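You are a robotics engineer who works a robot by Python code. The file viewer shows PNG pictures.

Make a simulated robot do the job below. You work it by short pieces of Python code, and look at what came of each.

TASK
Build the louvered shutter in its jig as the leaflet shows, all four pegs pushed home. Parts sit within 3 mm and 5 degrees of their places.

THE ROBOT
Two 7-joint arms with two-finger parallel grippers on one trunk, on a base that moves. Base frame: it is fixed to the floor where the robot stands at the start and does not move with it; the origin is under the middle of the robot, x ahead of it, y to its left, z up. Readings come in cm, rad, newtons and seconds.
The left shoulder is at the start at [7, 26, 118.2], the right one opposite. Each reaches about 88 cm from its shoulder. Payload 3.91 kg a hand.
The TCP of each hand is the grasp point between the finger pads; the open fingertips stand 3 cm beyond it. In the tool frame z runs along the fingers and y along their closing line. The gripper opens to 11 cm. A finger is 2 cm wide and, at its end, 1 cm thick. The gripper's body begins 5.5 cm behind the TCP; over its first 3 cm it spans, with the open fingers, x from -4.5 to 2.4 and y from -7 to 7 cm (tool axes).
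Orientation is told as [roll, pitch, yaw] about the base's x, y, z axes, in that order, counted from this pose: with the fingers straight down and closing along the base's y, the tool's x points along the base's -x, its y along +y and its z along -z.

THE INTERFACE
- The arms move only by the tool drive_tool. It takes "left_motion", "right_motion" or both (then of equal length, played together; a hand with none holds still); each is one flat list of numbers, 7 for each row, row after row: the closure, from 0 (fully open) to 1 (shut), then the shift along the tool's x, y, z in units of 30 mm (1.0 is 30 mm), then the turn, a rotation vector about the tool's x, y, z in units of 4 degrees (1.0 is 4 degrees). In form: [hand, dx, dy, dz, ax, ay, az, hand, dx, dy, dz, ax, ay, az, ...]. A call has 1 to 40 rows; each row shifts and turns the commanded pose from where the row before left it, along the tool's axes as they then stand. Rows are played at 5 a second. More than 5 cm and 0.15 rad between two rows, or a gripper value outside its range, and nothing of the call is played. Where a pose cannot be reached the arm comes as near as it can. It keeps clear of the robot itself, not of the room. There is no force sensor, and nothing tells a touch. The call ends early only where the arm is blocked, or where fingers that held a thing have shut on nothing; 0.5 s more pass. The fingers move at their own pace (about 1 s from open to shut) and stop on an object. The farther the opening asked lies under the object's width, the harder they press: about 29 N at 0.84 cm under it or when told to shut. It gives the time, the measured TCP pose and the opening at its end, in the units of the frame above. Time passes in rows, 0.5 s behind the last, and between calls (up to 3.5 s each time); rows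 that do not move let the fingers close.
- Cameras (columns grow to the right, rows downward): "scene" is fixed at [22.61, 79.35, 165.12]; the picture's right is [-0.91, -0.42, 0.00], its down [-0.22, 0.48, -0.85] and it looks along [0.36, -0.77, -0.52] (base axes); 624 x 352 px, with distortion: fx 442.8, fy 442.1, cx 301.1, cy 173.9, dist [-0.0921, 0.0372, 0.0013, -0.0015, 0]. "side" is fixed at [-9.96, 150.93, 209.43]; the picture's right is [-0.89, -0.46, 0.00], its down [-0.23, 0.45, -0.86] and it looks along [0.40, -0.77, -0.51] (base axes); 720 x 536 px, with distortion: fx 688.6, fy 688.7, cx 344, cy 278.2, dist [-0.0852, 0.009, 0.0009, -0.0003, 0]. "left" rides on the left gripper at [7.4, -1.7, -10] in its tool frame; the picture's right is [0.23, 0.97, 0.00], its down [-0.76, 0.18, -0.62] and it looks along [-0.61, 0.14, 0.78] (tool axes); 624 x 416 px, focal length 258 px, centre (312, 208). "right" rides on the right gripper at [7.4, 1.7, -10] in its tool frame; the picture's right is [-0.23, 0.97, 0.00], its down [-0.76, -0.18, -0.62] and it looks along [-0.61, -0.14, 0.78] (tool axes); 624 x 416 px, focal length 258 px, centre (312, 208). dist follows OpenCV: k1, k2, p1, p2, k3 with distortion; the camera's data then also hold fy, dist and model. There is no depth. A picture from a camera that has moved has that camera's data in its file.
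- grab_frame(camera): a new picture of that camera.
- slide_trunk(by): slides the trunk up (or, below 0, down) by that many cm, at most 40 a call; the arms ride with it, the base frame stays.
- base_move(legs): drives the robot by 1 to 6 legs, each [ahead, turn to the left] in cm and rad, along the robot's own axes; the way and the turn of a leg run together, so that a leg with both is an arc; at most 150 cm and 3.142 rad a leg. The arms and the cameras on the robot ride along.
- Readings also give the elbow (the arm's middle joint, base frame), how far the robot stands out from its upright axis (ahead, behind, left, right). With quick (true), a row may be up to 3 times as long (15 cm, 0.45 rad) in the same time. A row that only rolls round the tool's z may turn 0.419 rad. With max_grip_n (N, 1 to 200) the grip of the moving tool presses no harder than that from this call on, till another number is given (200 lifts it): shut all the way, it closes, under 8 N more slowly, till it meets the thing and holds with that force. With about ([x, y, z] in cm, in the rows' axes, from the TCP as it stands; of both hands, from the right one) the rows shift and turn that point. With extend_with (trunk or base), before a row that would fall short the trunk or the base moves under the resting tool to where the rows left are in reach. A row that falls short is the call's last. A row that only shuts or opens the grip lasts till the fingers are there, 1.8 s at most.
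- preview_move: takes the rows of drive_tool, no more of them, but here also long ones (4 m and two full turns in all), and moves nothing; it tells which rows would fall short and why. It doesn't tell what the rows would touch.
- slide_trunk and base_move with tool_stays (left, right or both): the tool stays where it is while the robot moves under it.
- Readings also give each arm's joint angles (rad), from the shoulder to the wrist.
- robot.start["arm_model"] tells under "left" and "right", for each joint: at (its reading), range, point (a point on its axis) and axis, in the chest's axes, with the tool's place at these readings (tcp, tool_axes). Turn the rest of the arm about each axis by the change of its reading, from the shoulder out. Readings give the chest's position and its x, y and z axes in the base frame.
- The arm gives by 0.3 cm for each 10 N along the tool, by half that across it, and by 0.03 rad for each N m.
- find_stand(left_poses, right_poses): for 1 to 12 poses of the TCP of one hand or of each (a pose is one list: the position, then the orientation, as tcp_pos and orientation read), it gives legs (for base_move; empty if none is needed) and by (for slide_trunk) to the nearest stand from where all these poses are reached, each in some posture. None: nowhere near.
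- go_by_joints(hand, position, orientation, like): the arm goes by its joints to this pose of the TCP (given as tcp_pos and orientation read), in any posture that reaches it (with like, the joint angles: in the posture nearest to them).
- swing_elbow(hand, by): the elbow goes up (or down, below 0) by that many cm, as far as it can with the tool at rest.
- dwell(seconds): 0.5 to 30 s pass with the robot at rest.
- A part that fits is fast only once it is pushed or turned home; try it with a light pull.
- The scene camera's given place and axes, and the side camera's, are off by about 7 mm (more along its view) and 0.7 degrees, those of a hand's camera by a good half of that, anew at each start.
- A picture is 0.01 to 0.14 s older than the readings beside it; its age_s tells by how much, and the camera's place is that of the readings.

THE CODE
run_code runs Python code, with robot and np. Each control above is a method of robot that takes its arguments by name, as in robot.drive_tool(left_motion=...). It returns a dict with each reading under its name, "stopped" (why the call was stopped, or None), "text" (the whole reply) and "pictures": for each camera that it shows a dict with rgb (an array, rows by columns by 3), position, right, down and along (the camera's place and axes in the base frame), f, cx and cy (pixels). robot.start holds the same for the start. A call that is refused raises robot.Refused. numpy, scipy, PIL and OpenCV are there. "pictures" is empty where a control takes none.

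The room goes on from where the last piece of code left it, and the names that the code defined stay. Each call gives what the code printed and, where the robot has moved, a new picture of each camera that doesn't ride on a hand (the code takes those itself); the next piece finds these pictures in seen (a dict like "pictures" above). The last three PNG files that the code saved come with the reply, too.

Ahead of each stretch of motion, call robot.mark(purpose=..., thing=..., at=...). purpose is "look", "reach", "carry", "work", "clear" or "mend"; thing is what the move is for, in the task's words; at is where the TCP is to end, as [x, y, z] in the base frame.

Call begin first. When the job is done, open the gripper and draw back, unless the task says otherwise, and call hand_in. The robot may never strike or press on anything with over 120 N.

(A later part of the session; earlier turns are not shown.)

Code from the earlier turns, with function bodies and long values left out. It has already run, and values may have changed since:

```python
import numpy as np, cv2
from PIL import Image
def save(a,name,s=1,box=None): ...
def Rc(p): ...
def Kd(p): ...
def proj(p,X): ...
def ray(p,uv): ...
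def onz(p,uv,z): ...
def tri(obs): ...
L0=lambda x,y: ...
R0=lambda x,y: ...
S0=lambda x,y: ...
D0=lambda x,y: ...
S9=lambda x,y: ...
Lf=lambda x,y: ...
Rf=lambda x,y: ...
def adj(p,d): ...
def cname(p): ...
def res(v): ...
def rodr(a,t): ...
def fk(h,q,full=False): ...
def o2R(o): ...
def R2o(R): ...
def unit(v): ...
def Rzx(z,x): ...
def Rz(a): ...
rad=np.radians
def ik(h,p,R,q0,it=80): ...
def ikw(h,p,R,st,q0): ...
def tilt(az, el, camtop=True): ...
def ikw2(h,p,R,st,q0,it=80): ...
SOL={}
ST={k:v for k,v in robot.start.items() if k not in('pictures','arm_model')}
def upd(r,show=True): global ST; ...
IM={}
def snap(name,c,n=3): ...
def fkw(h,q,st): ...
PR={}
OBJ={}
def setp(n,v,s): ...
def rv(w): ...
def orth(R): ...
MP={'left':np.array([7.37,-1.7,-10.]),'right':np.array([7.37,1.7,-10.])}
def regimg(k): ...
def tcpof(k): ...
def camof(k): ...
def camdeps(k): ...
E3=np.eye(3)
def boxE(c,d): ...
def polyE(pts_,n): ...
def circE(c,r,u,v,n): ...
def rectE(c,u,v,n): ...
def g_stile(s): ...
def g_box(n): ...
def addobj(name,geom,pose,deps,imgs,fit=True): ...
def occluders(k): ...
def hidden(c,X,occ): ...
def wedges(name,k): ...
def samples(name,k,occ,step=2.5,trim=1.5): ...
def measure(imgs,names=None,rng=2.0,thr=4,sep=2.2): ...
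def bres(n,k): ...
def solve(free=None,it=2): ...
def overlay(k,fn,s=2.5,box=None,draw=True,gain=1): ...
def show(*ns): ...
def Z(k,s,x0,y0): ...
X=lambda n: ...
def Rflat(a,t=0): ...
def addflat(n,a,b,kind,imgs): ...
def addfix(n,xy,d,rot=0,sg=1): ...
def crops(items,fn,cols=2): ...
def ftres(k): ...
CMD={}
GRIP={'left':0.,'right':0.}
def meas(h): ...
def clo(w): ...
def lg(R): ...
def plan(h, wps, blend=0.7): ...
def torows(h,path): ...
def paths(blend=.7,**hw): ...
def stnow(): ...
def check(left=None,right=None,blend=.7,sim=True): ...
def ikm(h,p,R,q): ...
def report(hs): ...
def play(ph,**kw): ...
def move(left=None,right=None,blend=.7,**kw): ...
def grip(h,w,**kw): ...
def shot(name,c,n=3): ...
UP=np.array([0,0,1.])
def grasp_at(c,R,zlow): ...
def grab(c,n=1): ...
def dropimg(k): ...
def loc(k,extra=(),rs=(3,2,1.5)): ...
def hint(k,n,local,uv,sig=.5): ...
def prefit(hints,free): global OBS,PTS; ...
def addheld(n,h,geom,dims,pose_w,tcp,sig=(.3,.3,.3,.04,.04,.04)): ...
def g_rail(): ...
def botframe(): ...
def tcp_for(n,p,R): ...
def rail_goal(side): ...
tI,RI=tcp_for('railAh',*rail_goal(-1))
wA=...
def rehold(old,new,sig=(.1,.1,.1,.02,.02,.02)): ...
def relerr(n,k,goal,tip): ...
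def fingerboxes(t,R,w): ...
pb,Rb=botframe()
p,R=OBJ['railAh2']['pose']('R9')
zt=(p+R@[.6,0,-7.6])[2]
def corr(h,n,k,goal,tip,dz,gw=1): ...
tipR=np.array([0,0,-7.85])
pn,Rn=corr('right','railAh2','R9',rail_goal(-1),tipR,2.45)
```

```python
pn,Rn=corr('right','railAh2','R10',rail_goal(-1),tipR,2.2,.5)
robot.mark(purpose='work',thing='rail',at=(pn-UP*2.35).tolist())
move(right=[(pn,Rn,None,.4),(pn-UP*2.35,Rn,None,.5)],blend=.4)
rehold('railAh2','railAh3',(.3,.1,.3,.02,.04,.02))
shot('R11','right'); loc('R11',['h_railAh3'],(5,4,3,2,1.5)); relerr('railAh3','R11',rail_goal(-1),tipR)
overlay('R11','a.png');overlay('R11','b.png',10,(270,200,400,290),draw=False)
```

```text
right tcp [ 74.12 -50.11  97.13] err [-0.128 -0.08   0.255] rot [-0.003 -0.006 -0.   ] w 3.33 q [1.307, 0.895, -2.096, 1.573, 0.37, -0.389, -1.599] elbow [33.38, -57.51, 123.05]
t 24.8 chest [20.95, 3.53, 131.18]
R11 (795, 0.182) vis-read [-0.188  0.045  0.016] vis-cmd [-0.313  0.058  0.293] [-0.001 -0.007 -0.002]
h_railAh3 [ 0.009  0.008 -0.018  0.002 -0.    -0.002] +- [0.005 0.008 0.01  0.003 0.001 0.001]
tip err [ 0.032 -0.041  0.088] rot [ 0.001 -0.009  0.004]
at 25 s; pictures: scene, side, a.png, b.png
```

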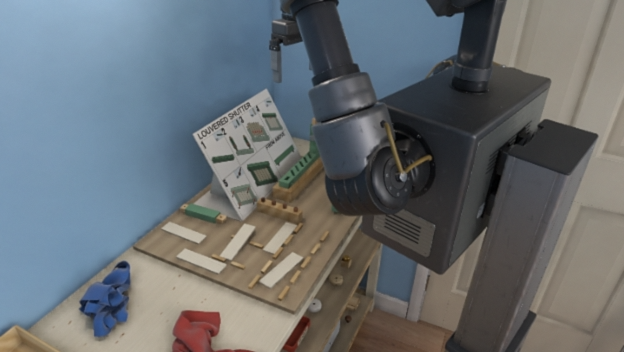

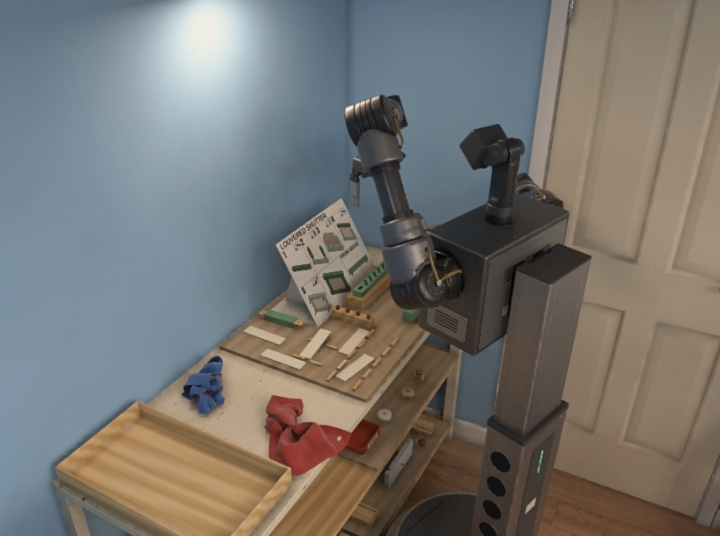

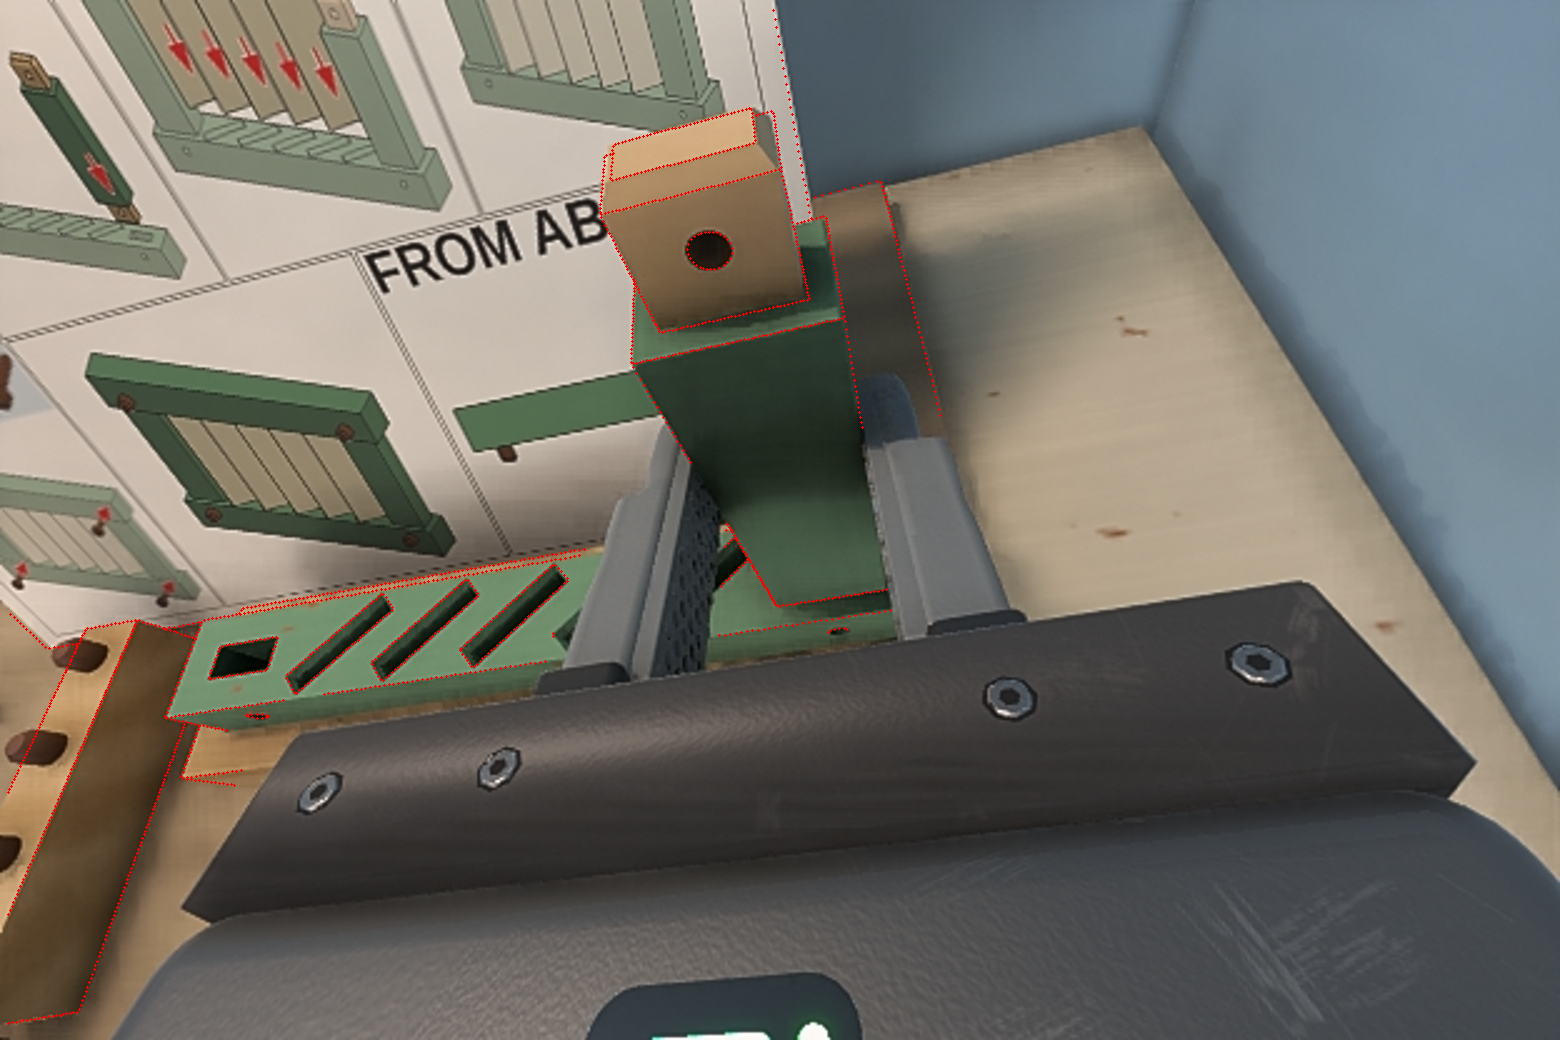

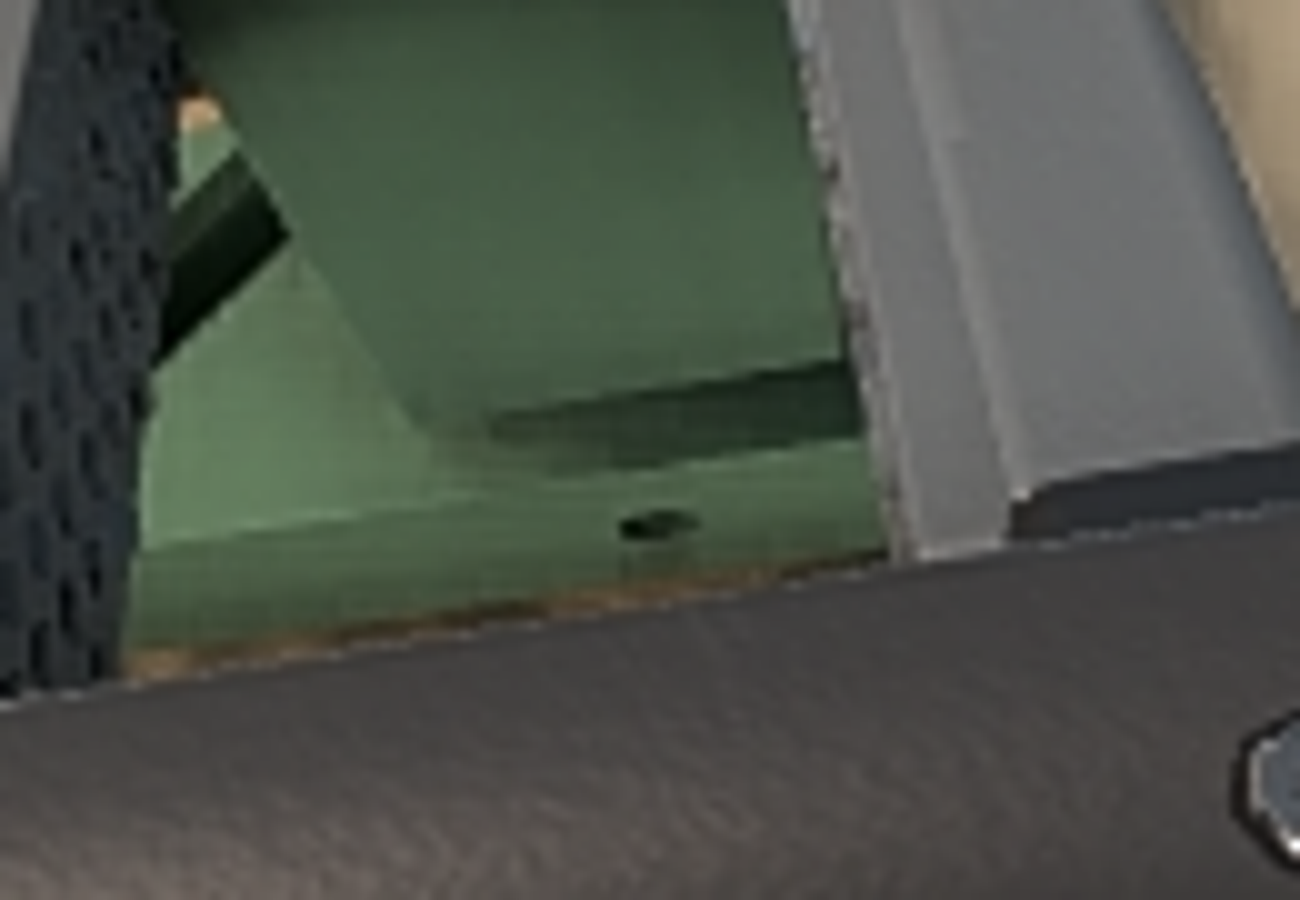

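```python
pp_,RR_=CMD['right']
play({'right':[(pp_-UP*.2,RR_,1.),(pp_-UP*.4,RR_,1.)]})
rehold('railAh3','railAh4',(.3,.1,.3,.02,.04,.02))
shot('R12','right'); loc('R12',['h_railAh4'],(5,4,3,2,1.5)); relerr('railAh4','R12',rail_goal(-1),tipR)
overlay('R12','b.png',10,(270,200,400,290),draw=False)
```

```text
right tcp [ 74.13 -50.11  97.13] err [-0.118 -0.08   0.655] rot [-0.001 -0.007  0.001] w 3.33 q [1.306, 0.894, -2.094, 1.566, 0.372, -0.386, -1.597] elbow [33.1, -57.6, 123.01]
t 25.6 chest [20.72, 3.77, 131.28]
R12 (797, 0.215) vis-read [-0.178  0.014  0.029] vis-cmd [-0.3    0.031  0.702] [ 0.001 -0.009 -0.001]
h_railAh4 [-0.    -0.003 -0.004  0.003 -0.002 -0.001] +- [0.005 0.008 0.01  0.003 0.001 0.001]
tip err [ 0.038 -0.052  0.101] rot [ 0.003 -0.009  0.008]
at 26 s; pictures: scene, side, b.png
```

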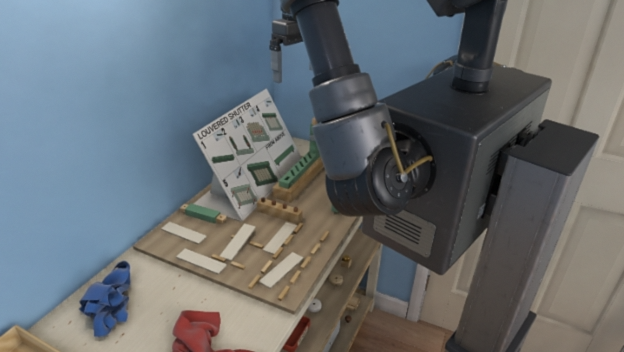

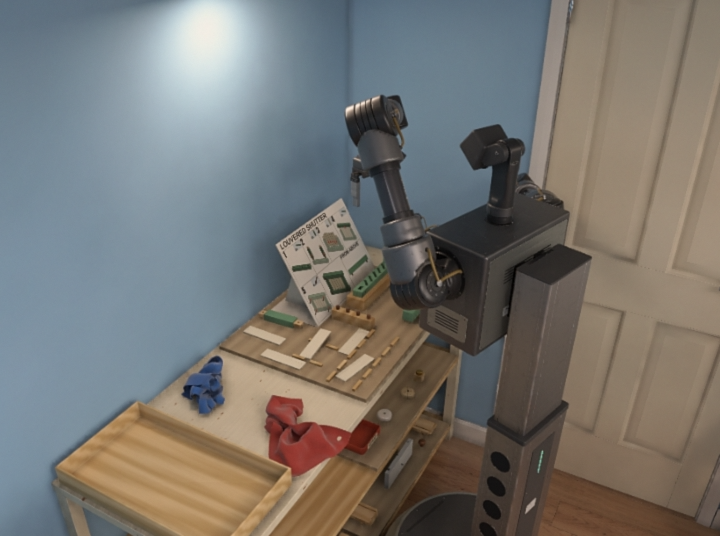

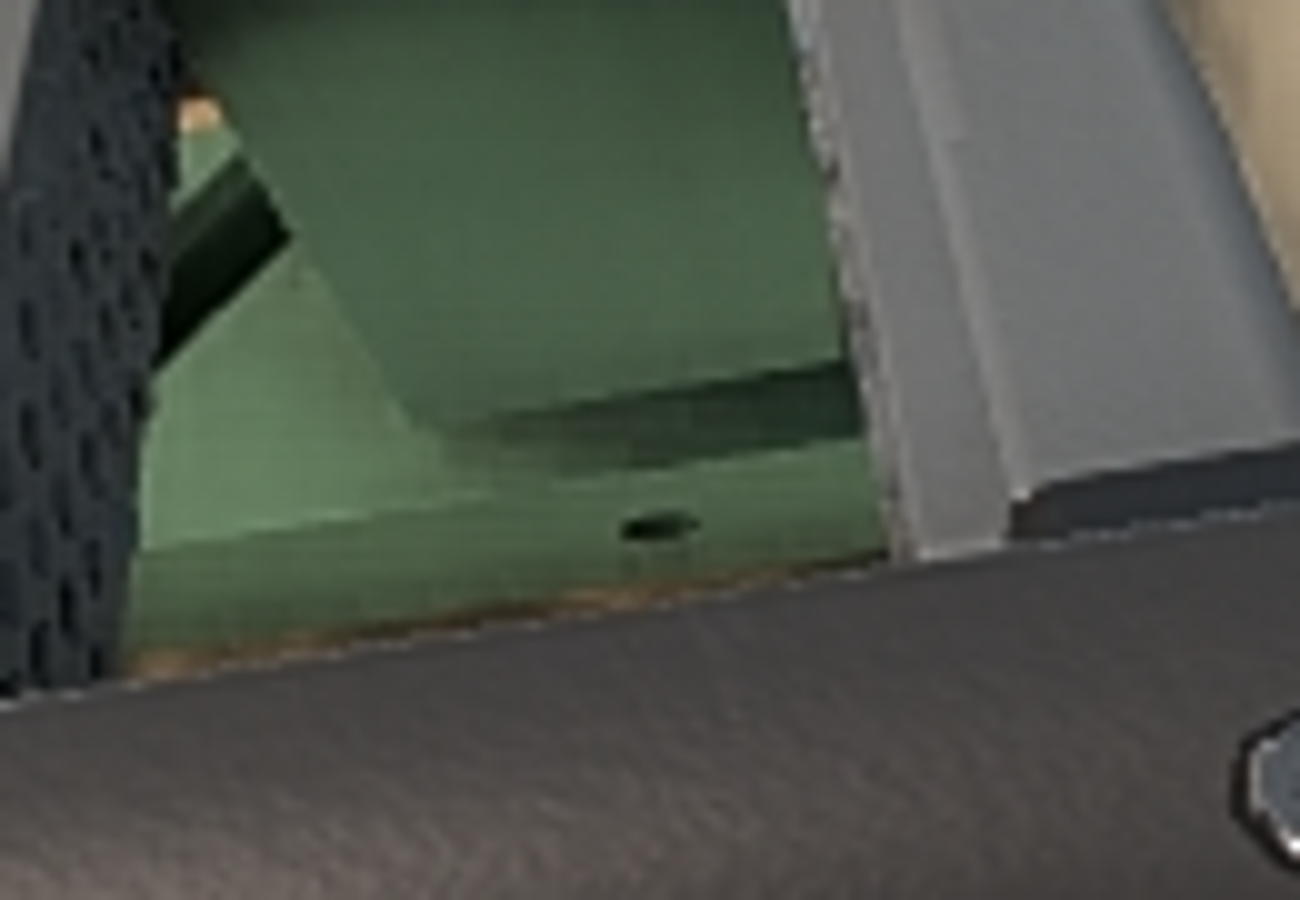

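```python
def toolpt(k,uv,x):
    t,R=tcpof(k); c=camof(k); o=R.T@(c['position']-t); v=R.T@ray(c,uv)[0]; return o+v*(x-o[0])/v[0]
for uv in [(1060,336),(1085,340),(1130,392),(1170,394),(1200,415),(1237,457),(1335,560),(1360,558),(1424,622),(1500,730),(1308,582),(1473,763),(184,906),(300,735),(1430,793),(215,925)]: print(uv,toolpt('R1',np.array(uv)/2.5,1.0),toolpt('R1',np.array(uv)/2.5,2.4))
def handboxes(h,w):
    B=[]
    for s in(-1,1):
        B+=[([0,s*(w/2+.5),1.9],(2.05,1.0,2.2)),([0,s*(w/2+.75),-1.85],(2.1,1.5,5.3)),([0,s*(w/2+.75),-5.2],(2.2,1.6,1.5))]
    B+=[([0,0,-6.7],(4.8,10.8,2.4)),([0,0,-9.4],(4.8,12,3)),([-3.4,0,-8.4],(2.2,4.6,4.2)),([0,0,-13],(7,7,4.4)),([0,0,-19],(7.5,7.5,7.5)),(MP[h]+[.8,0,-1.1],(4,4,4))]
    return [(np.array(c,float),np.array(d,float)) for c,d in B]
def drawhand(k,h,fn,s,box,gain=1.6):
    im=overlay(k,None,s,box,False,gain); st=IM[k]['st']; t,R=np.array(st[h+'_tcp_pos']),o2R(st[h+'_orientation']); cam=camof(k)
    for c,d in handboxes(h,st[h+'_gripper_width']):
        for e in boxE(c,d):
            u=((proj(cam,e[:2]@R.T+t)-box[:2])*s).astype(int); cv2.line(im,tuple(map(int,u[0])),tuple(map(int,u[1])),(255,255,0),1)
    Image.fromarray(im).save(fn)
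drawhand('L6','right','a.png',8,(0,40,170,200)); drawhand('scene0','left','b.png',9,(315,35,415,185))
overlay('scene0','c.png',12,(170,170,270,235),False,1.3)
```

```text
(1060, 336) [1.    6.022 2.977] [2.4   5.062 0.197]
(1085, 340) [1.    6.376 2.579] [ 2.4    5.339 -0.115]
(1130, 392) [1.    6.334 0.349] [ 2.4    5.306 -1.86 ]
(1170, 394) [1.    6.855 0.045] [ 2.4    5.713 -2.097]
(1200, 415) [ 1.     6.964 -0.72 ] [ 2.4    5.799 -2.696]
(1237, 457) [ 1.     6.889 -1.925] [ 2.4    5.741 -3.639]
(1335, 560) [ 1.     6.822 -4.138] [ 2.4    5.688 -5.37 ]
(1360, 558) [ 1.     7.072 -4.166] [ 2.4    5.883 -5.393]
(1424, 622) [ 1.     7.041 -5.167] [ 2.4    5.86  -6.176]
(1500, 730) [ 1.     6.776 -6.421] [ 2.4    5.652 -7.157]
(1308, 582) [ 1.     6.372 -4.405] [ 2.4    5.336 -5.579]
(1473, 763) [ 1.     6.358 -6.69 ] [ 2.4    5.325 -7.367]
(184, 906) [ 1.    -7.095 -6.689] [ 2.4   -5.202 -7.366]
(300, 735) [ 1.    -7.059 -4.417] [ 2.4   -5.173 -5.589]
(1430, 793) [ 1.     5.866 -6.906] [ 2.4    4.94  -7.536]
(215, 925) [ 1.    -6.463 -6.94 ] [ 2.4   -4.707 -7.563]
at 26 s; pictures: a.png, b.png, c.png
```

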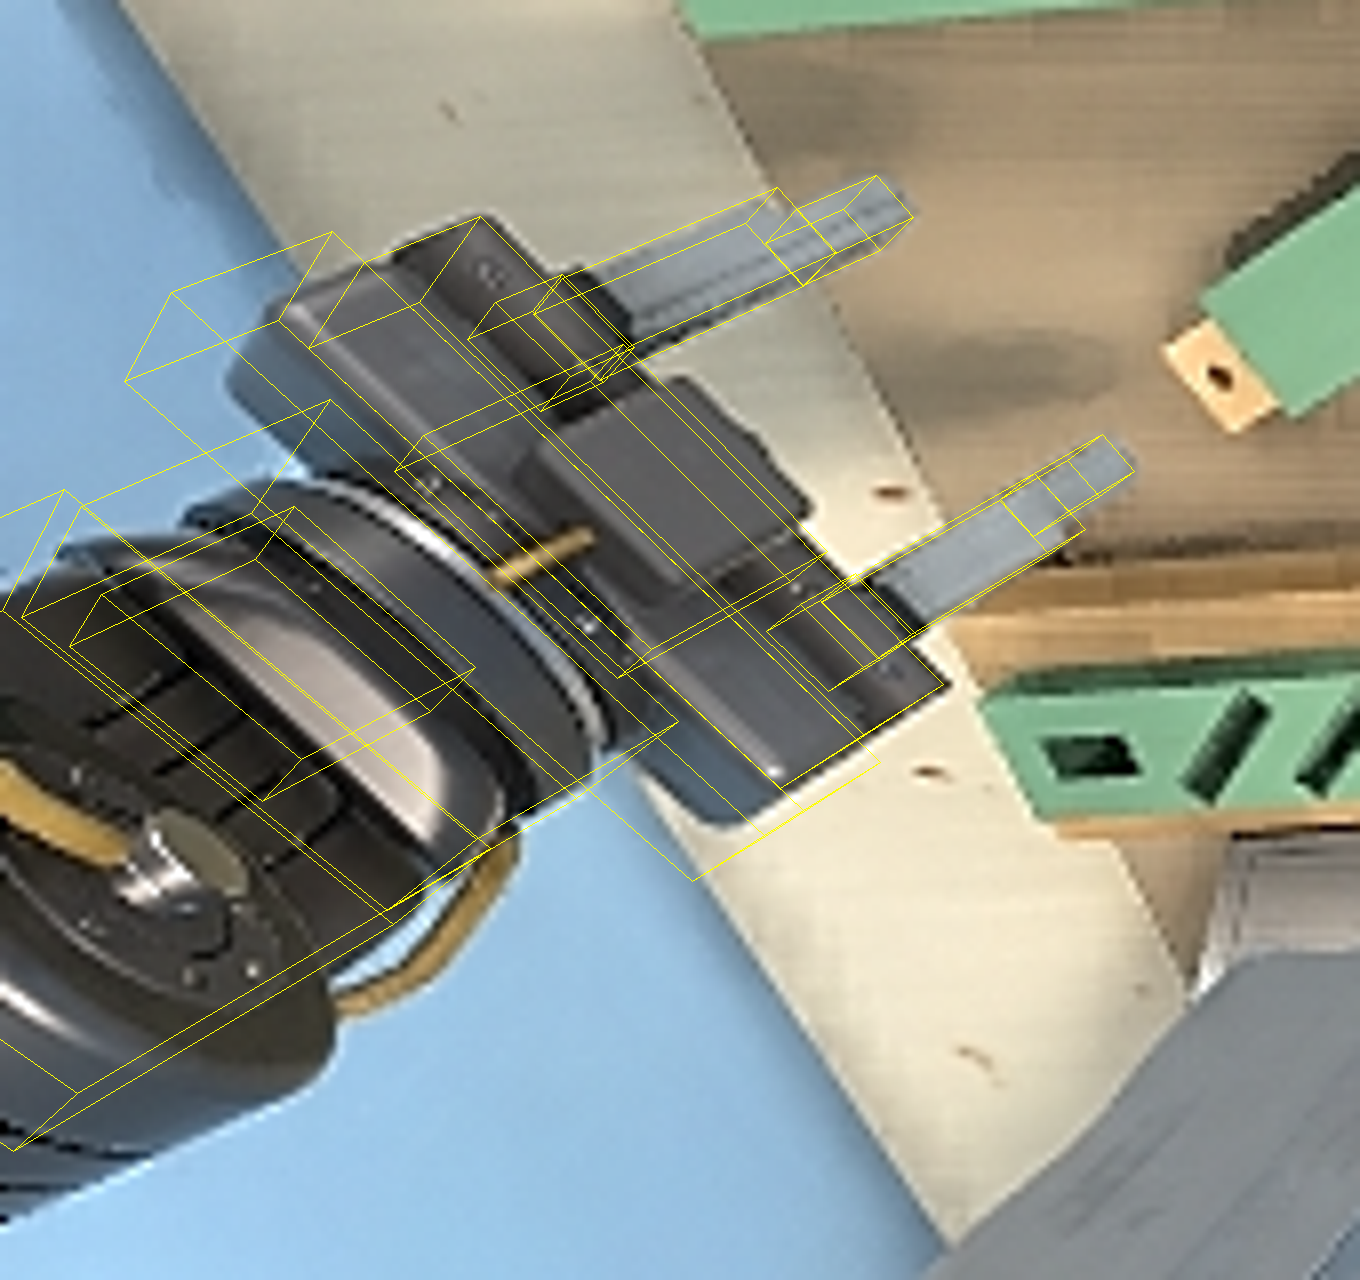

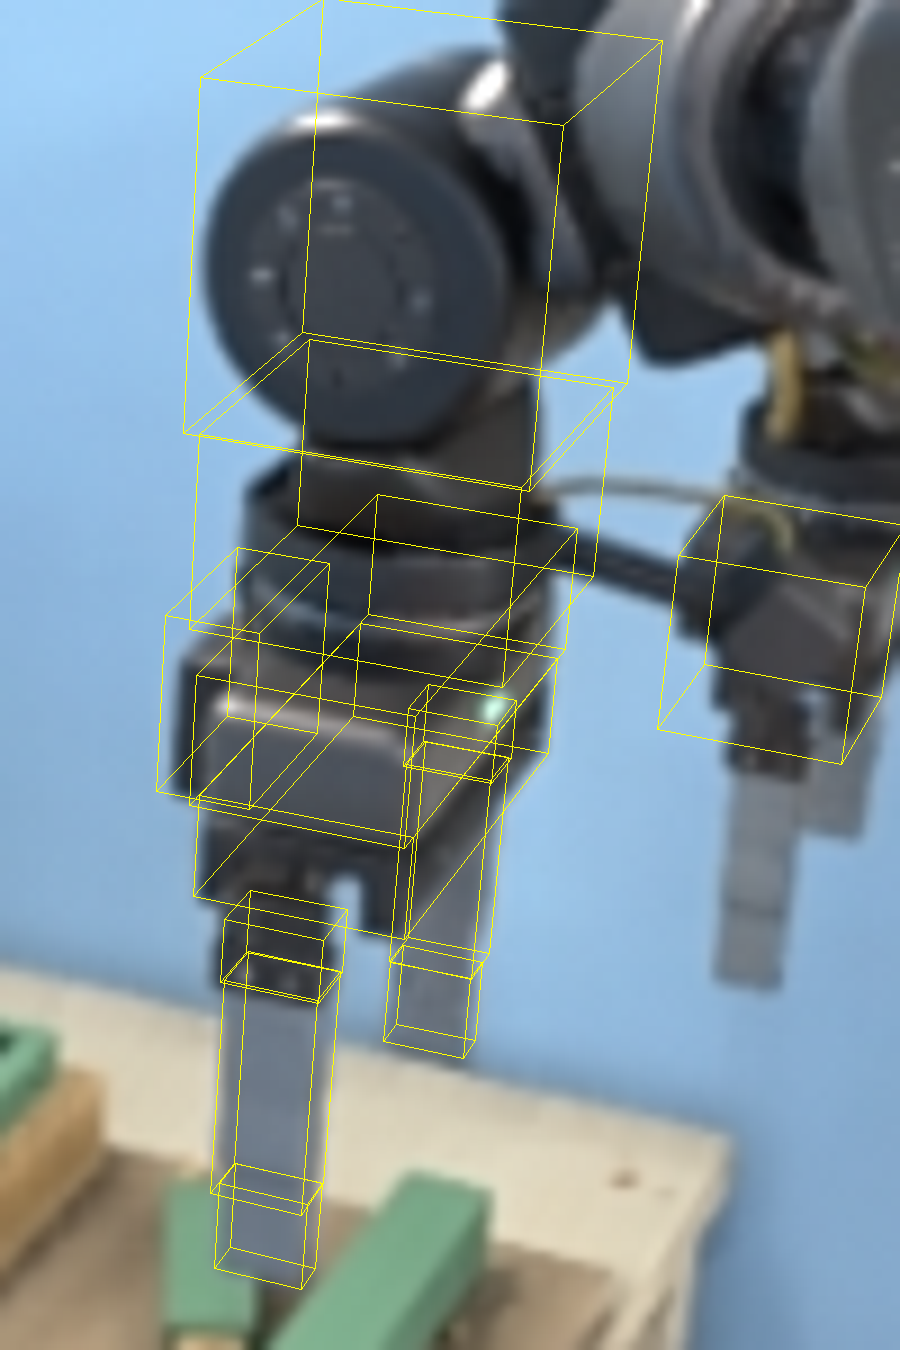

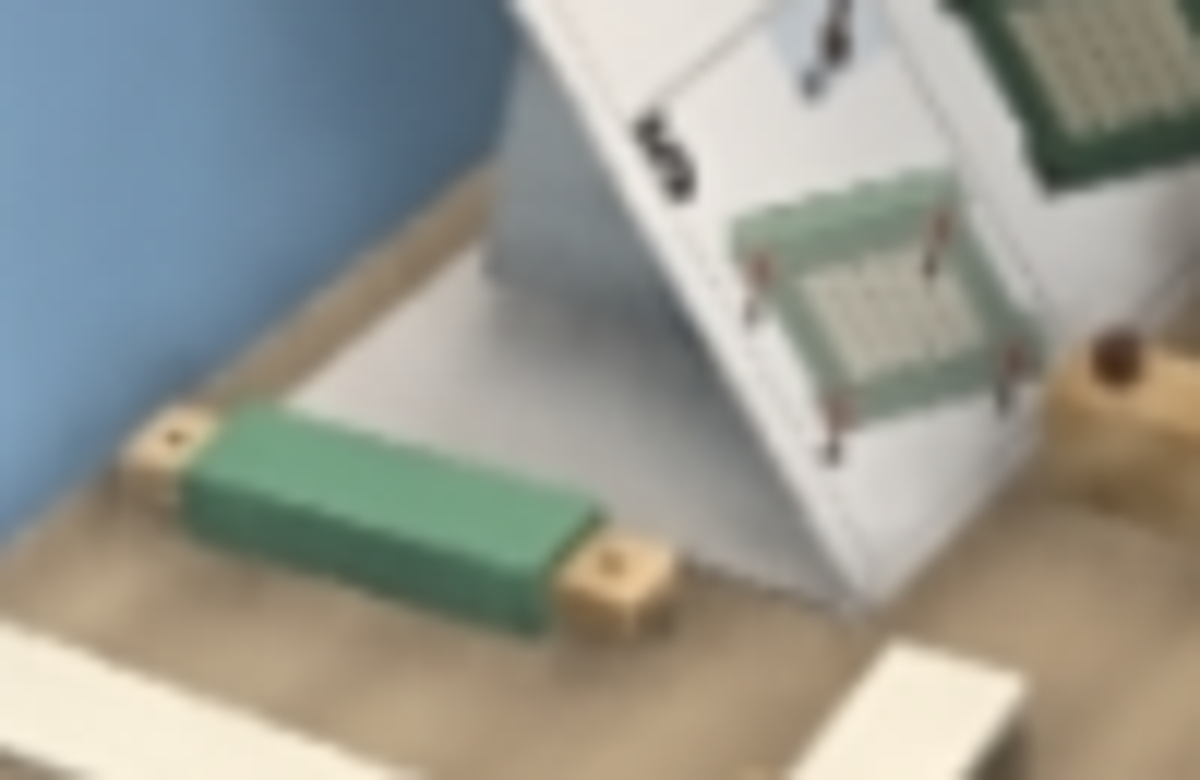

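```python
def handboxes(h,w):
    B=[]
    for s in(-1,1):
        B+=[([0,s*(w/2+.5),1.7],(2.0,1.0,2.6)),([0,s*(w/2+.75),-1.9],(2.1,1.5,4.6)),([0,s*(w/2+.75),-5.],(2.3,1.6,1.7))]
    B+=[([0,0,-8],(4.8,10.7,5)),([-3.4,0,-8.2],(2.2,4.6,4.4)),([0,0,-13],(6.8,6.8,5)),([0,0,-19],(7.5,7.5,7.5)),(MP[h]+[.8,0,-1.1],(4,4,4)),([5,MP[h][1]/2,-12],(4,2,2))]
    return [(np.array(c,float),np.array(d,float)) for c,d in B]
def boxpts(c,d,s=.35):
    g=[np.linspace(-x/2,x/2,int(x/s)+2) for x in d]; G=np.stack(np.meshgrid(*g,indexing='ij'),-1).reshape(-1,3)
    return G[(abs(abs(G)-np.array(d)/2)<1e-9).any(1)]+c
_hp={}
def handpts(h,w):
    k=(h,round(w,1))
    if k not in _hp: _hp[k]=np.concatenate([boxpts(c,d,.3 if i<6 else .5) for i,(c,d) in enumerate(handboxes(h,k[1]))])
    return _hp[k]
def sdf(Xp,b):
    q=abs((Xp-b[0])@b[1])-np.array(b[2])/2; return (np.linalg.norm(np.maximum(q,0),axis=1)+np.minimum(q.max(1),0)).min()
lb=X('leaf_bl').copy(); lt=X('leaf_tl').copy(); print(lb,lt)
EXTRA={'foot':[(np.array([lb[0],lb[1],83.8])+Rz(-.031)@[10.3,-21,0],Rz(-.031),(20.8,42.1,.7))],'wallR':[(np.array([50,-75,100.]),Rz(-.031),(200,10,200))],'wallB':[(np.array([111,-20,100.]),Rz(-.031),(10,200,200))]}
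for i in range(1,5): EXTRA['peg%d'%i]=[(X('peg%d'%i)-UP*.6,E3,(1.25,1.25,1.3))]
def world(skip=()):
    W=dict(EXTRA)
    for n,o in OBJ.items():
        if o['live'] and 'hand' not in o:
            p,R=o['pose'](None); W[n]=[(p+R@c,R,d) for c,d in o['geom']()[1]]
    return {n:v for n,v in W.items() if n not in skip}
def clear(h,t,R,w,W,held=None):
    Xp=handpts(h,w)
    if held:
        a,b=OBJ[held]['local'](); Xp=np.concatenate([Xp]+[boxpts(c,d)@b.T+a for c,d in OBJ[held]['geom']()[1]])
    Xp=Xp@R.T+t; c=t-R[:,2]*6
    return {n:min(sdf(Xp,b) if sdf(c[None],b)<26 else 9 for b in v) for n,v in W.items()}
def top(d,n=4): return [(k,round(float(v),2)) for k,v in sorted(d.items(),key=lambda x:x[1])[:n]]
OBJ['leaf']['geom']=lambda:(boxE(np.zeros(3),(.3,42,30)),[(np.array([.15,0,0]),(.6,42.0,30))])
pB,RB=OBJ['railB']['pose'](None); aB=RB[:,2]; W=world(['railB'])
for camtop in(False,True):
  for el in((45,50,55) if not camtop else (35,45)):
    for ph in(0,8,12,16):
        Rg=rv(-aB*rad(ph))@tilt(np.degrees(PR['p_railB'][2]),el,camtop)
        c=pB-aB*7.0; t=c-Rg[:,2]*2.2
        q,e,mg,pp=ikw('right',t,Rg,stnow(),[1,.2,-1,1,0,-.5,1 if not camtop else -1])
        print(camtop,el,ph,top(clear('right',t,Rg,3.2,W),3),round(clear('right',t,Rg,3.2,{'b':[(pB,RB,(2.4,3.4,11))]})['b'],2),q.round(2),'e%.3f m%.2f'%(e,mg))
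```

```text
[82.523 -9.592 83.984] [ 97.359  -9.971 109.897]
False 45 0 [('leaf', -0.29), ('board', -0.1), ('foot', -0.02)] 0.23 [ 0.85 -0.13 -1.24  0.91 -0.18 -0.82  1.14] e0.000 m0.27
False 45 8 [('board', -0.45), ('leaf', -0.25), ('foot', -0.14)] 0.23 [ 0.86 -0.18 -1.3   0.86 -0.1  -0.9   1.05] e0.000 m0.22
False 45 12 [('board', -0.6), ('foot', -0.19), ('leaf', -0.18)] 0.23 [ 0.86 -0.2  -1.34  0.83 -0.06 -0.94  1.  ] e0.000 m0.20
False 45 16 [('board', -0.59), ('leaf', -0.04), ('foot', -0.01)] 0.23 [ 0.87 -0.23 -1.37  0.8  -0.02 -0.97  0.95] e0.000 m0.17
False 50 0 [('leaf', -0.27), ('board', -0.08), ('foot', -0.02)] 0.22 [ 0.88 -0.17 -1.18  0.84 -0.32 -0.83  1.18] e0.000 m0.23
False 50 8 [('board', -0.43), ('leaf', -0.23), ('foot', -0.14)] 0.22 [ 0.88 -0.22 -1.23  0.79 -0.24 -0.93  1.08] e0.000 m0.19
False 50 12 [('board', -0.6), ('foot', -0.19), ('leaf', -0.11)] 0.22 [ 0.89 -0.24 -1.26  0.76 -0.19 -0.96  1.03] e0.000 m0.16
False 50 16 [('board', -0.6), ('foot', 0.0), ('leaf', 0.04)] 0.22 [ 0.89 -0.27 -1.29  0.72 -0.14 -1.    0.97] e0.000 m0.13
False 55 0 [('leaf', -0.29), ('board', -0.06), ('foot', -0.02)] 0.22 [ 0.91 -0.22 -1.09  0.74 -0.43 -0.85  1.18] e0.000 m0.19
False 55 8 [('board', -0.41), ('leaf', -0.2), ('foot', -0.14)] 0.22 [ 0.91 -0.27 -1.13  0.69 -0.33 -0.95  1.06] e0.000 m0.13
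False 55 12 [('board', -0.57), ('foot', -0.17), ('leaf', -0.04)] 0.22 [ 0.91 -0.3  -1.16  0.66 -0.26 -0.98  0.99] e0.000 m0.10
False 55 16 [('board', -0.59), ('foot', 0.01), ('leaf', 0.12)] 0.22 [ 0.91 -0.33 -1.19  0.61 -0.2  -1.01  0.93] e0.000 m0.07
True 35 0 [('leaf', -0.29), ('board', -0.11), ('foot', -0.03)] 0.27 [ 0.92 -0.08 -1.61  0.95  0.02 -0.75 -1.76] e0.000 m0.32
True 35 8 [('board', -0.45), ('leaf', -0.26), ('foot', -0.12)] 0.27 [ 0.94 -0.13 -1.67  0.92  0.03 -0.83 -1.82] e0.000 m0.27
True 35 12 [('board', -0.6), ('leaf', -0.24), ('foot', -0.18)] 0.27 [ 0.95 -0.15 -1.7   0.89  0.03 -0.87 -1.84] e0.000 m0.25
True 35 16 [('board', -0.6), ('leaf', -0.19), ('s3', -0.14)] 0.27 [ 0.95 -0.18 -1.73  0.87  0.03 -0.91 -1.87] e0.000 m0.23
True 45 0 [('leaf', -0.29), ('board', -0.1), ('foot', -0.02)] 0.23 [ 0.97 -0.12 -1.48  0.89 -0.31 -0.76 -1.66] e0.000 m0.28
True 45 8 [('board', -0.45), ('leaf', -0.25), ('foot', -0.14)] 0.23 [ 0.98 -0.17 -1.52  0.84 -0.29 -0.85 -1.72] e0.000 m0.23
True 45 12 [('board', -0.6), ('foot', -0.19), ('leaf', -0.18)] 0.23 [ 0.98 -0.2  -1.54  0.81 -0.28 -0.89 -1.76] e0.000 m0.20
True 45 16 [('board', -0.59), ('leaf', -0.04), ('foot', -0.01)] 0.23 [ 0.98 -0.23 -1.56  0.78 -0.26 -0.93 -1.8 ] e0.000 m0.17
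at 26 s; pictures: none, as the robot has not moved
```

```python
W=world(); W={k:W[k] for k in('leaf','foot','railB','s5','s3','board','rg8')}
out=[]
for az in(-25,-32,-40):
  for el in(52,60):
    Rg=tilt(az,el,False); best=None
    for w in(6.5,8):
      for fx in(90.5,91.5):
        for fy in(-9.2,-9.5,-9.8):
            tipc=np.array([fx,fy,84.5+abs(Rg[2,0])]); t=tipc-Rg@[0,-w/2,3]
            d=clear('left',t,Rg,w,W); m=min(v for k,v in d.items() if k!='foot')
            if best is None or m>best[0]: best=(m,w,fx,fy,t,top(d))
    q,e,mg,pp=ikw('left',best[4],Rg,stnow(),[1,.2,-1,1,0,-.5,1])
    print(az,el,best[1:],q.round(2),'e%.3f m%.2f'%(e,mg))
pg,Rgl=rail_goal(1)
for el in(30,38,45):
    Rt=tilt(-1.8,el)
    for dz in(2,7):
        q,e,mg,pp=ikw('left',pg+UP*dz-Rt[:,2]*2.5,Rt,stnow(),SOL['left','mortL']); print(el,dz,q.round(2),'e%.3f m%.2f'%(e,mg),pp[3].round(),pp[4].round())
        print(robot.find_stand(left_poses=[[*(pg+UP*dz-Rt[:,2]*2.5),*R2o(Rt)]])['text'])
```

```text
-25 52 (6.5, 90.5, -9.5, array([90.2  , -5.774, 87.48 ]), [('leaf', 0.14), ('railB', 0.33), ('foot', 0.35), ('board', 1.03)]) [ 0.75  0.26 -0.85  1.24 -0.53 -0.98  1.23] e0.000 m0.66
-25 60 (6.5, 90.5, -9.2, array([90.514, -5.621, 87.598]), [('railB', 0.06), ('leaf', 0.12), ('foot', 0.35), ('board', 1.03)]) [ 0.8   0.19 -0.71  1.11 -0.77 -1.03  1.28] e0.000 m0.59
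-32 52 (6.5, 90.5, -9.8, array([90.656, -6.065, 87.48 ]), [('leaf', 0.25), ('foot', 0.35), ('railB', 0.44), ('board', 1.03)]) [ 0.78  0.28 -0.86  1.2  -0.59 -0.87  1.19] e0.000 m0.68
-32 60 (8, 90.5, -9.5, array([91.348, -5.313, 87.598]), [('railB', 0.19), ('leaf', 0.23), ('foot', 0.35), ('board', 1.03)]) [ 0.84  0.22 -0.76  1.06 -0.82 -0.9   1.23] e0.000 m0.62
-40 52 (8, 90.5, -9.8, array([91.656, -5.549, 87.48 ]), [('railB', 0.26), ('foot', 0.35), ('leaf', 0.69), ('board', 1.03)]) [ 0.83  0.31 -0.9   1.14 -0.66 -0.71  1.14] e0.000 m0.71
-40 60 (8, 90.5, -9.8, array([91.922, -5.772, 87.598]), [('railB', 0.27), ('leaf', 0.28), ('foot', 0.35), ('board', 1.03)]) [ 0.91  0.24 -0.85  0.98 -0.85 -0.74  1.18] e0.000 m0.61
30 2 [ 1.04 -0.33 -1.54  0.99 -0.18 -1.58 -1.27] e0.000 m0.07 [ 59.   2. 114.] [ 60. -21. 110.]
legs: [[0.0, -1.571], [7.5, 0.0], [0.0, 1.571]]
by: -10.0
30 7 [ 1.08 -0.31 -1.43  1.1  -0.22 -1.67 -1.32] e0.000 m0.09 [ 60.   2. 115.] [ 60. -21. 114.]
legs: [[0.0, -1.571], [7.5, 0.0], [0.0, 1.571]]
by: -10.0
38 2 [ 1.01 -0.33 -1.35  0.99 -0.26 -1.57 -1.34] e0.000 m0.07 [ 59.   2. 113.] [ 61. -21. 112.]
legs: [[0.0, -1.571], [7.5, 0.0], [0.0, 1.571]]
by: -10.0
38 7 [ 1.03 -0.32 -1.25  1.1  -0.26 -1.67 -1.43] e0.000 m0.08 [ 60.   2. 114.] [ 61. -21. 116.]
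legs: [[0.0, -1.571], [7.5, 0.0], [0.0, 1.571]]
by: -10.0
45 2 [ 0.98 -0.34 -1.18  0.97 -0.34 -1.57 -1.39] e0.000 m0.06 [ 59.   2. 113.] [ 63. -21. 114.]
legs: [[0.0, -1.571], [15.0, 0.0], [0.0, 1.571]]
by: 0.0
45 7 [ 1.   -0.35 -1.09  1.07 -0.31 -1.68 -1.5 ] e0.000 m0.06 [ 59.   2. 114.] [ 63. -21. 117.]
legs: [[0.0, -1.571], [7.5, 0.0], [0.0, 1.571]]
by: -10.0
at 26 s; pictures: scene, side
```

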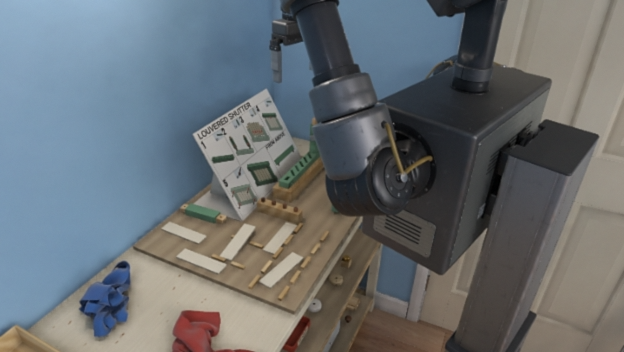

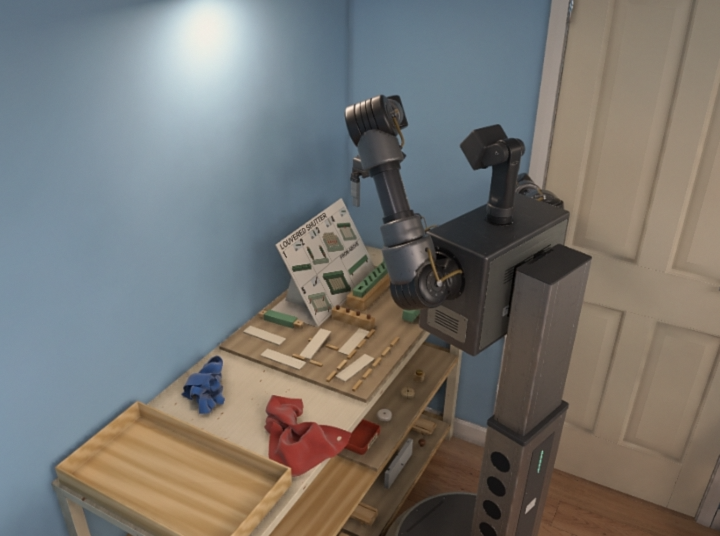

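```python
for az in(-35,-45):
  for el in(42,50):
    Rg=tilt(az,el,True); best=None
    for w in(8,):
      for fx in(89.8,90.5,91.2):
        for fy in(-9.6,-9.9,-10.2,-10.5):
            tipc=np.array([fx,fy,84.6+abs(Rg[2,0])]); t=tipc-Rg@[0,w/2,3]
            d=clear('left',t,Rg,w,W); m=min(v for k,v in d.items() if k!='foot')
            if best is None or m>best[0]: best=(m,w,fx,fy,t,top(d))
    q,e,mg,pp=ikw('left',best[4],Rg,stnow(),[1,.2,-1.6,1,0,-.5,-1])
    print(az,el,best[1:],q.round(2),'e%.3f m%.2f'%(e,mg))
# foot edge from the pictures
for z in(83.7,84.0): print(onz(camof('L1'),[c_[1] for c_ in (Z('L1',6,30,0)(722,620),Z('L1',6,30,0)(712,770),Z('L1',6,30,0)(688,1000))],z))
```

```text
-35 42 (8, 90.5, -9.9, array([90.968, -5.345, 87.351]), [('foot', 0.45), ('railB', 0.46), ('leaf', 0.58), ('board', 1.13)]) [ 0.96  0.43 -1.43  1.29 -0.29 -0.65 -1.68] e0.000 m0.84
-35 50 (8, 89.8, -9.6, array([90.515, -5.217, 87.541]), [('leaf', 0.4), ('foot', 0.45), ('railB', 0.5), ('board', 1.13)]) [ 1.01  0.4  -1.36  1.25 -0.55 -0.65 -1.56] e0.000 m0.80
-45 42 (8, 89.8, -9.9, array([91.052, -5.495, 87.351]), [('foot', 0.45), ('railB', 0.48), ('leaf', 0.85), ('board', 1.13)]) [ 0.99  0.46 -1.45  1.26 -0.31 -0.46 -1.77] e0.000 m0.86
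-45 50 (8, 89.8, -9.9, array([91.265, -5.708, 87.541]), [('railB', 0.43), ('foot', 0.45), ('leaf', 0.61), ('board', 1.13)]) [ 1.05  0.41 -1.41  1.18 -0.55 -0.46 -1.69] e0.000 m0.81
[[ 83.571  -9.697  83.7  ]
 [ 88.709  -9.73   83.7  ]
 [ 98.087 -10.07   83.7  ]]
[[83.415 -9.567 84.   ]
 [88.52  -9.6   84.   ]
 [97.841 -9.938 84.   ]]
at 26 s; pictures: none, as the robot has not moved
```

```python
def addseated(n,geom,dims,goal,piv,sig=(.1,.1,.15,.02,.02,.02)):
    setp('p_'+n,np.zeros(6),sig)
    def pose(k):
        p,R=goal(); v=PR['p_'+n]; Rb=Rz(PR['p_bot'][3]); R2=rv(Rb@v[3:])@R; return p+R@piv+Rb@v[:3]-R2@piv,R2
    addobj(n,geom,pose,[dims,'p_'+n,'p_bot','d_stile'],[])
OBJ['railAh4']['live']=False
addseated('rR',g_rail,'d_rail',lambda:rail_goal(-1),np.array([0,0,-5.5]))
def pathclear(ph,skip=(),held={},every=1):
    W=world(skip)
    for h,v in ph.items():
        best={}
        for i,(p,R,g) in enumerate(v):
            if i%every and i<len(v)-1: continue
            w=11*(1-g) if h not in held else ST[h+'_gripper_width']
            for n,d in clear(h,p,R,w,W,held.get(h)).items():
                if d<best.get(n,(9,))[0]: best[n]=(round(float(d),2),i)
        print(h,'clear',sorted(best.items(),key=lambda x:x[1])[:5])
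    if len(ph)==2:
        m=[]
        for a,b in zip(ph['left'],ph['right']):
            Xp=handpts('left',11*(1-a[2]) if 'left' not in held else ST['left_gripper_width'])@a[1].T+a[0]
            m.append(min(sdf(Xp,(b[0]+b[1]@c,b[1],d)) for c,d in handboxes('right',11*(1-b[2]) if 'right' not in held else ST['right_gripper_width'])))
        print('hands apart',round(min(m),2),np.argmin(m))
RgB=tilt(-40,45); tB=np.array([90.5,-10.05,84.6+abs(RgB[2,0])])-RgB@[0,4,3]
print(tB,top(clear('left',tB,RgB,8,W)))
wl=[(np.array([74,2,112.]),tilt(-115,75),9.5,4),(tB-RgB[:,2]*6.5+[0,.5,0],RgB,8,3.5)]
HC=np.array([70,-22,99.]); RhR=tilt(110,67,False); thR=HC+[.34*1.0,-.94*1.0,0]-RhR[:,2]*2.3
pp_,RR_=CMD['right']
wr=[(pp_+UP*.55-RR_[:,2]*4.5,RR_,5.6,2),(np.array([67,-42,104.]),RR_@rv(lg(RR_.T@RhR)*.25),None),(thR-RhR[:,2]*8,RhR,None)]
sv=(dict(CMD),dict(GRIP)); CMD['right']=(pp_+UP*.55,RR_); GRIP['right']=clo(5.6)
check(left=wl,right=wr); pathclear(paths(left=wl,right=wr)); CMD.update(sv[0]);GRIP.update(sv[1])
```

```text
[91.446 -5.622 87.428] [('railB', 0.45), ('foot', 0.45), ('leaf', 0.67), ('board', 1.13)]
27 rows; every row is in reach
left 5 [ 68.1  -5.4 126.8] [ 2.41  0.15 -2.12  1.76 -0.89  0.79 -2.52] e0.000 m0.44 elbow [ 62.  21. 158.] wrist [ 65.  -2. 151.]
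left 11 [ 72.6   0.3 115.5] [ 2.08  0.43 -2.04  1.87 -0.97  0.45 -1.98] e0.000 m0.49 elbow [ 70.  28. 148.] wrist [ 72.   6. 141.]
left 17 [ 78.9   0.5 104.9] [ 1.72  0.61 -1.91  1.84 -0.85 -0.02 -1.59] e0.000 m0.61 elbow [ 73.  34. 135.] wrist [ 77.  12. 129.]
left 23 [86.2 -1.6 94.5] [ 1.3   0.61 -1.75  1.65 -0.53 -0.53 -1.38] e0.000 m0.82 elbow [ 72.  34. 122.] wrist [ 78.  13. 114.]
left 26 [87.9 -2.2 92. ] [ 1.19  0.57 -1.69  1.57 -0.42 -0.63 -1.38] e0.000 m0.88 elbow [ 71.  33. 119.] wrist [ 78.  12. 110.]
right 5 [ 68.4 -45.6 101.6] [ 1.33  1.04 -1.82  1.95 -0.14 -0.67 -1.33] e0.000 m0.57 elbow [ 29. -59. 125.] wrist [ 48. -49. 116.]
right 11 [ 68.7 -36.5 105.6] [ 1.61  0.67 -1.67  1.86 -1.22 -0.33 -0.06] e0.000 m0.25 elbow [ 42. -53. 132.] wrist [ 59. -38. 130.]
right 17 [ 71.1 -28.6 107.9] [ 1.71  0.36 -1.77  1.34 -1.31  0.41  0.24] e0.000 m0.15 elbow [ 50. -45. 136.] wrist [ 70. -34. 134.]
right 23 [ 71.7 -26.7 108.5] [ 1.77  0.28 -1.93  1.23 -1.22  0.66  0.33] e0.000 m0.25 elbow [ 51. -42. 137.] wrist [ 72. -33. 133.]
right 26 [ 71.7 -26.7 108.5] [ 1.78  0.28 -1.96  1.24 -1.18  0.68  0.35] e0.000 m0.29 elbow [ 51. -42. 138.] wrist [ 72. -33. 133.]
left clear [('leaf', (1.87, 26)), ('railB', (4.03, 26)), ('s5', (5.21, 26)), ('board', (5.72, 26)), ('foot', (5.74, 26))]
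right clear [('rR', (1.03, 0)), ('bot', (5.13, 0)), ('jig', (7.42, 0))]
hands apart 20.83 18
at 26 s; pictures: scene, side
```

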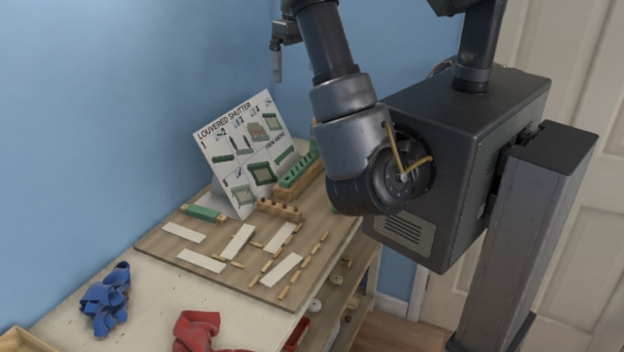

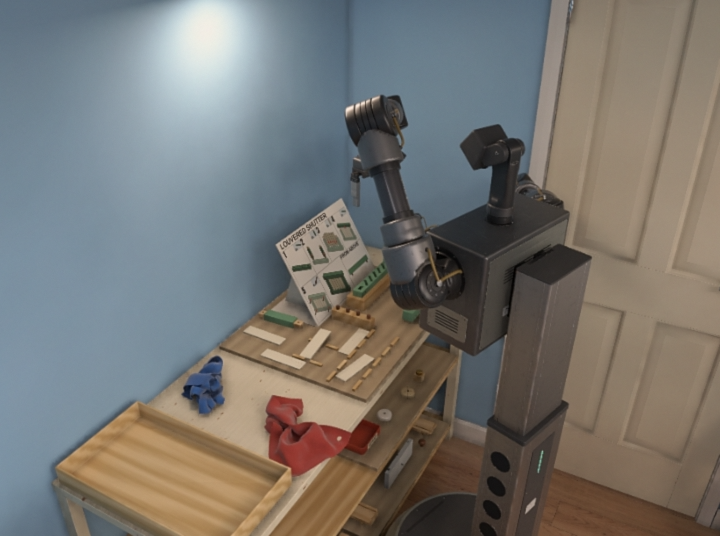

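```python
robot.mark(purpose='clear',thing='rail',at=wr[0][0].tolist())
grip('right',5.6)
shot('R13','right'); loc('R13',['p_rR'],(6,4,3,2,1.5))
robot.mark(purpose='reach',thing='second rail',at=tB.tolist())
move(left=wl,right=wr)
shot('L14','left'); shot('R14','right'); loc(['L14','R14'],[],(4,3,2,1.5))
overlay('L14','a.png');overlay('R14','b.png')
```

```text
right tcp [ 74.24 -50.    96.46] err [-0.008  0.03  -0.015] rot [-0.005  0.002 -0.003] w 5.62 q [1.299, 0.888, -2.098, 1.562, 0.372, -0.387, -1.599] elbow [33.56, -57.31, 122.6]
t 26.7 chest [21.07, 3.63, 131.1]
R13 (875, 0.228) vis-read [-0.148 -0.006  0.059] vis-cmd [-0.233  0.064  0.052] [-0.003  0.001 -0.002]
p_rR [ 0.014 -0.008  0.065  0.005 -0.004  0.001] +- [0.011 0.012 0.013 0.001 0.001 0.003]
left tcp [88.06 -2.11 92.1 ] err [0.135 0.058 0.075] rot [-0.001  0.002 -0.002] w 7.91 q [1.405, 0.517, -2.056, 1.59, -0.291, -0.586, -1.152] elbow [72.96, 30.7, 124.3]
right tcp [ 71.59 -26.81 108.51] err [-0.126 -0.088  0.029] rot [-0.    -0.007  0.002] w 5.62 q [1.756, 0.297, -1.888, 1.255, -1.239, 0.63, 0.332] elbow [51.31, -42.96, 137.04]
t 32.5 chest [21.03, 3.55, 131.24]
L14 (1556, 0.233) vis-read [-0.204 -0.056  0.149] vis-cmd [-0.097  0.012  0.17 ] [ 0.001  0.002 -0.002]
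R14 (1556, 0.233) vis-read [ 0.029 -0.059  0.014] vis-cmd [-0.058 -0.041  0.073] [-0.001 -0.004  0.004]
at 33 s; pictures: scene, side, a.png, b.png
```

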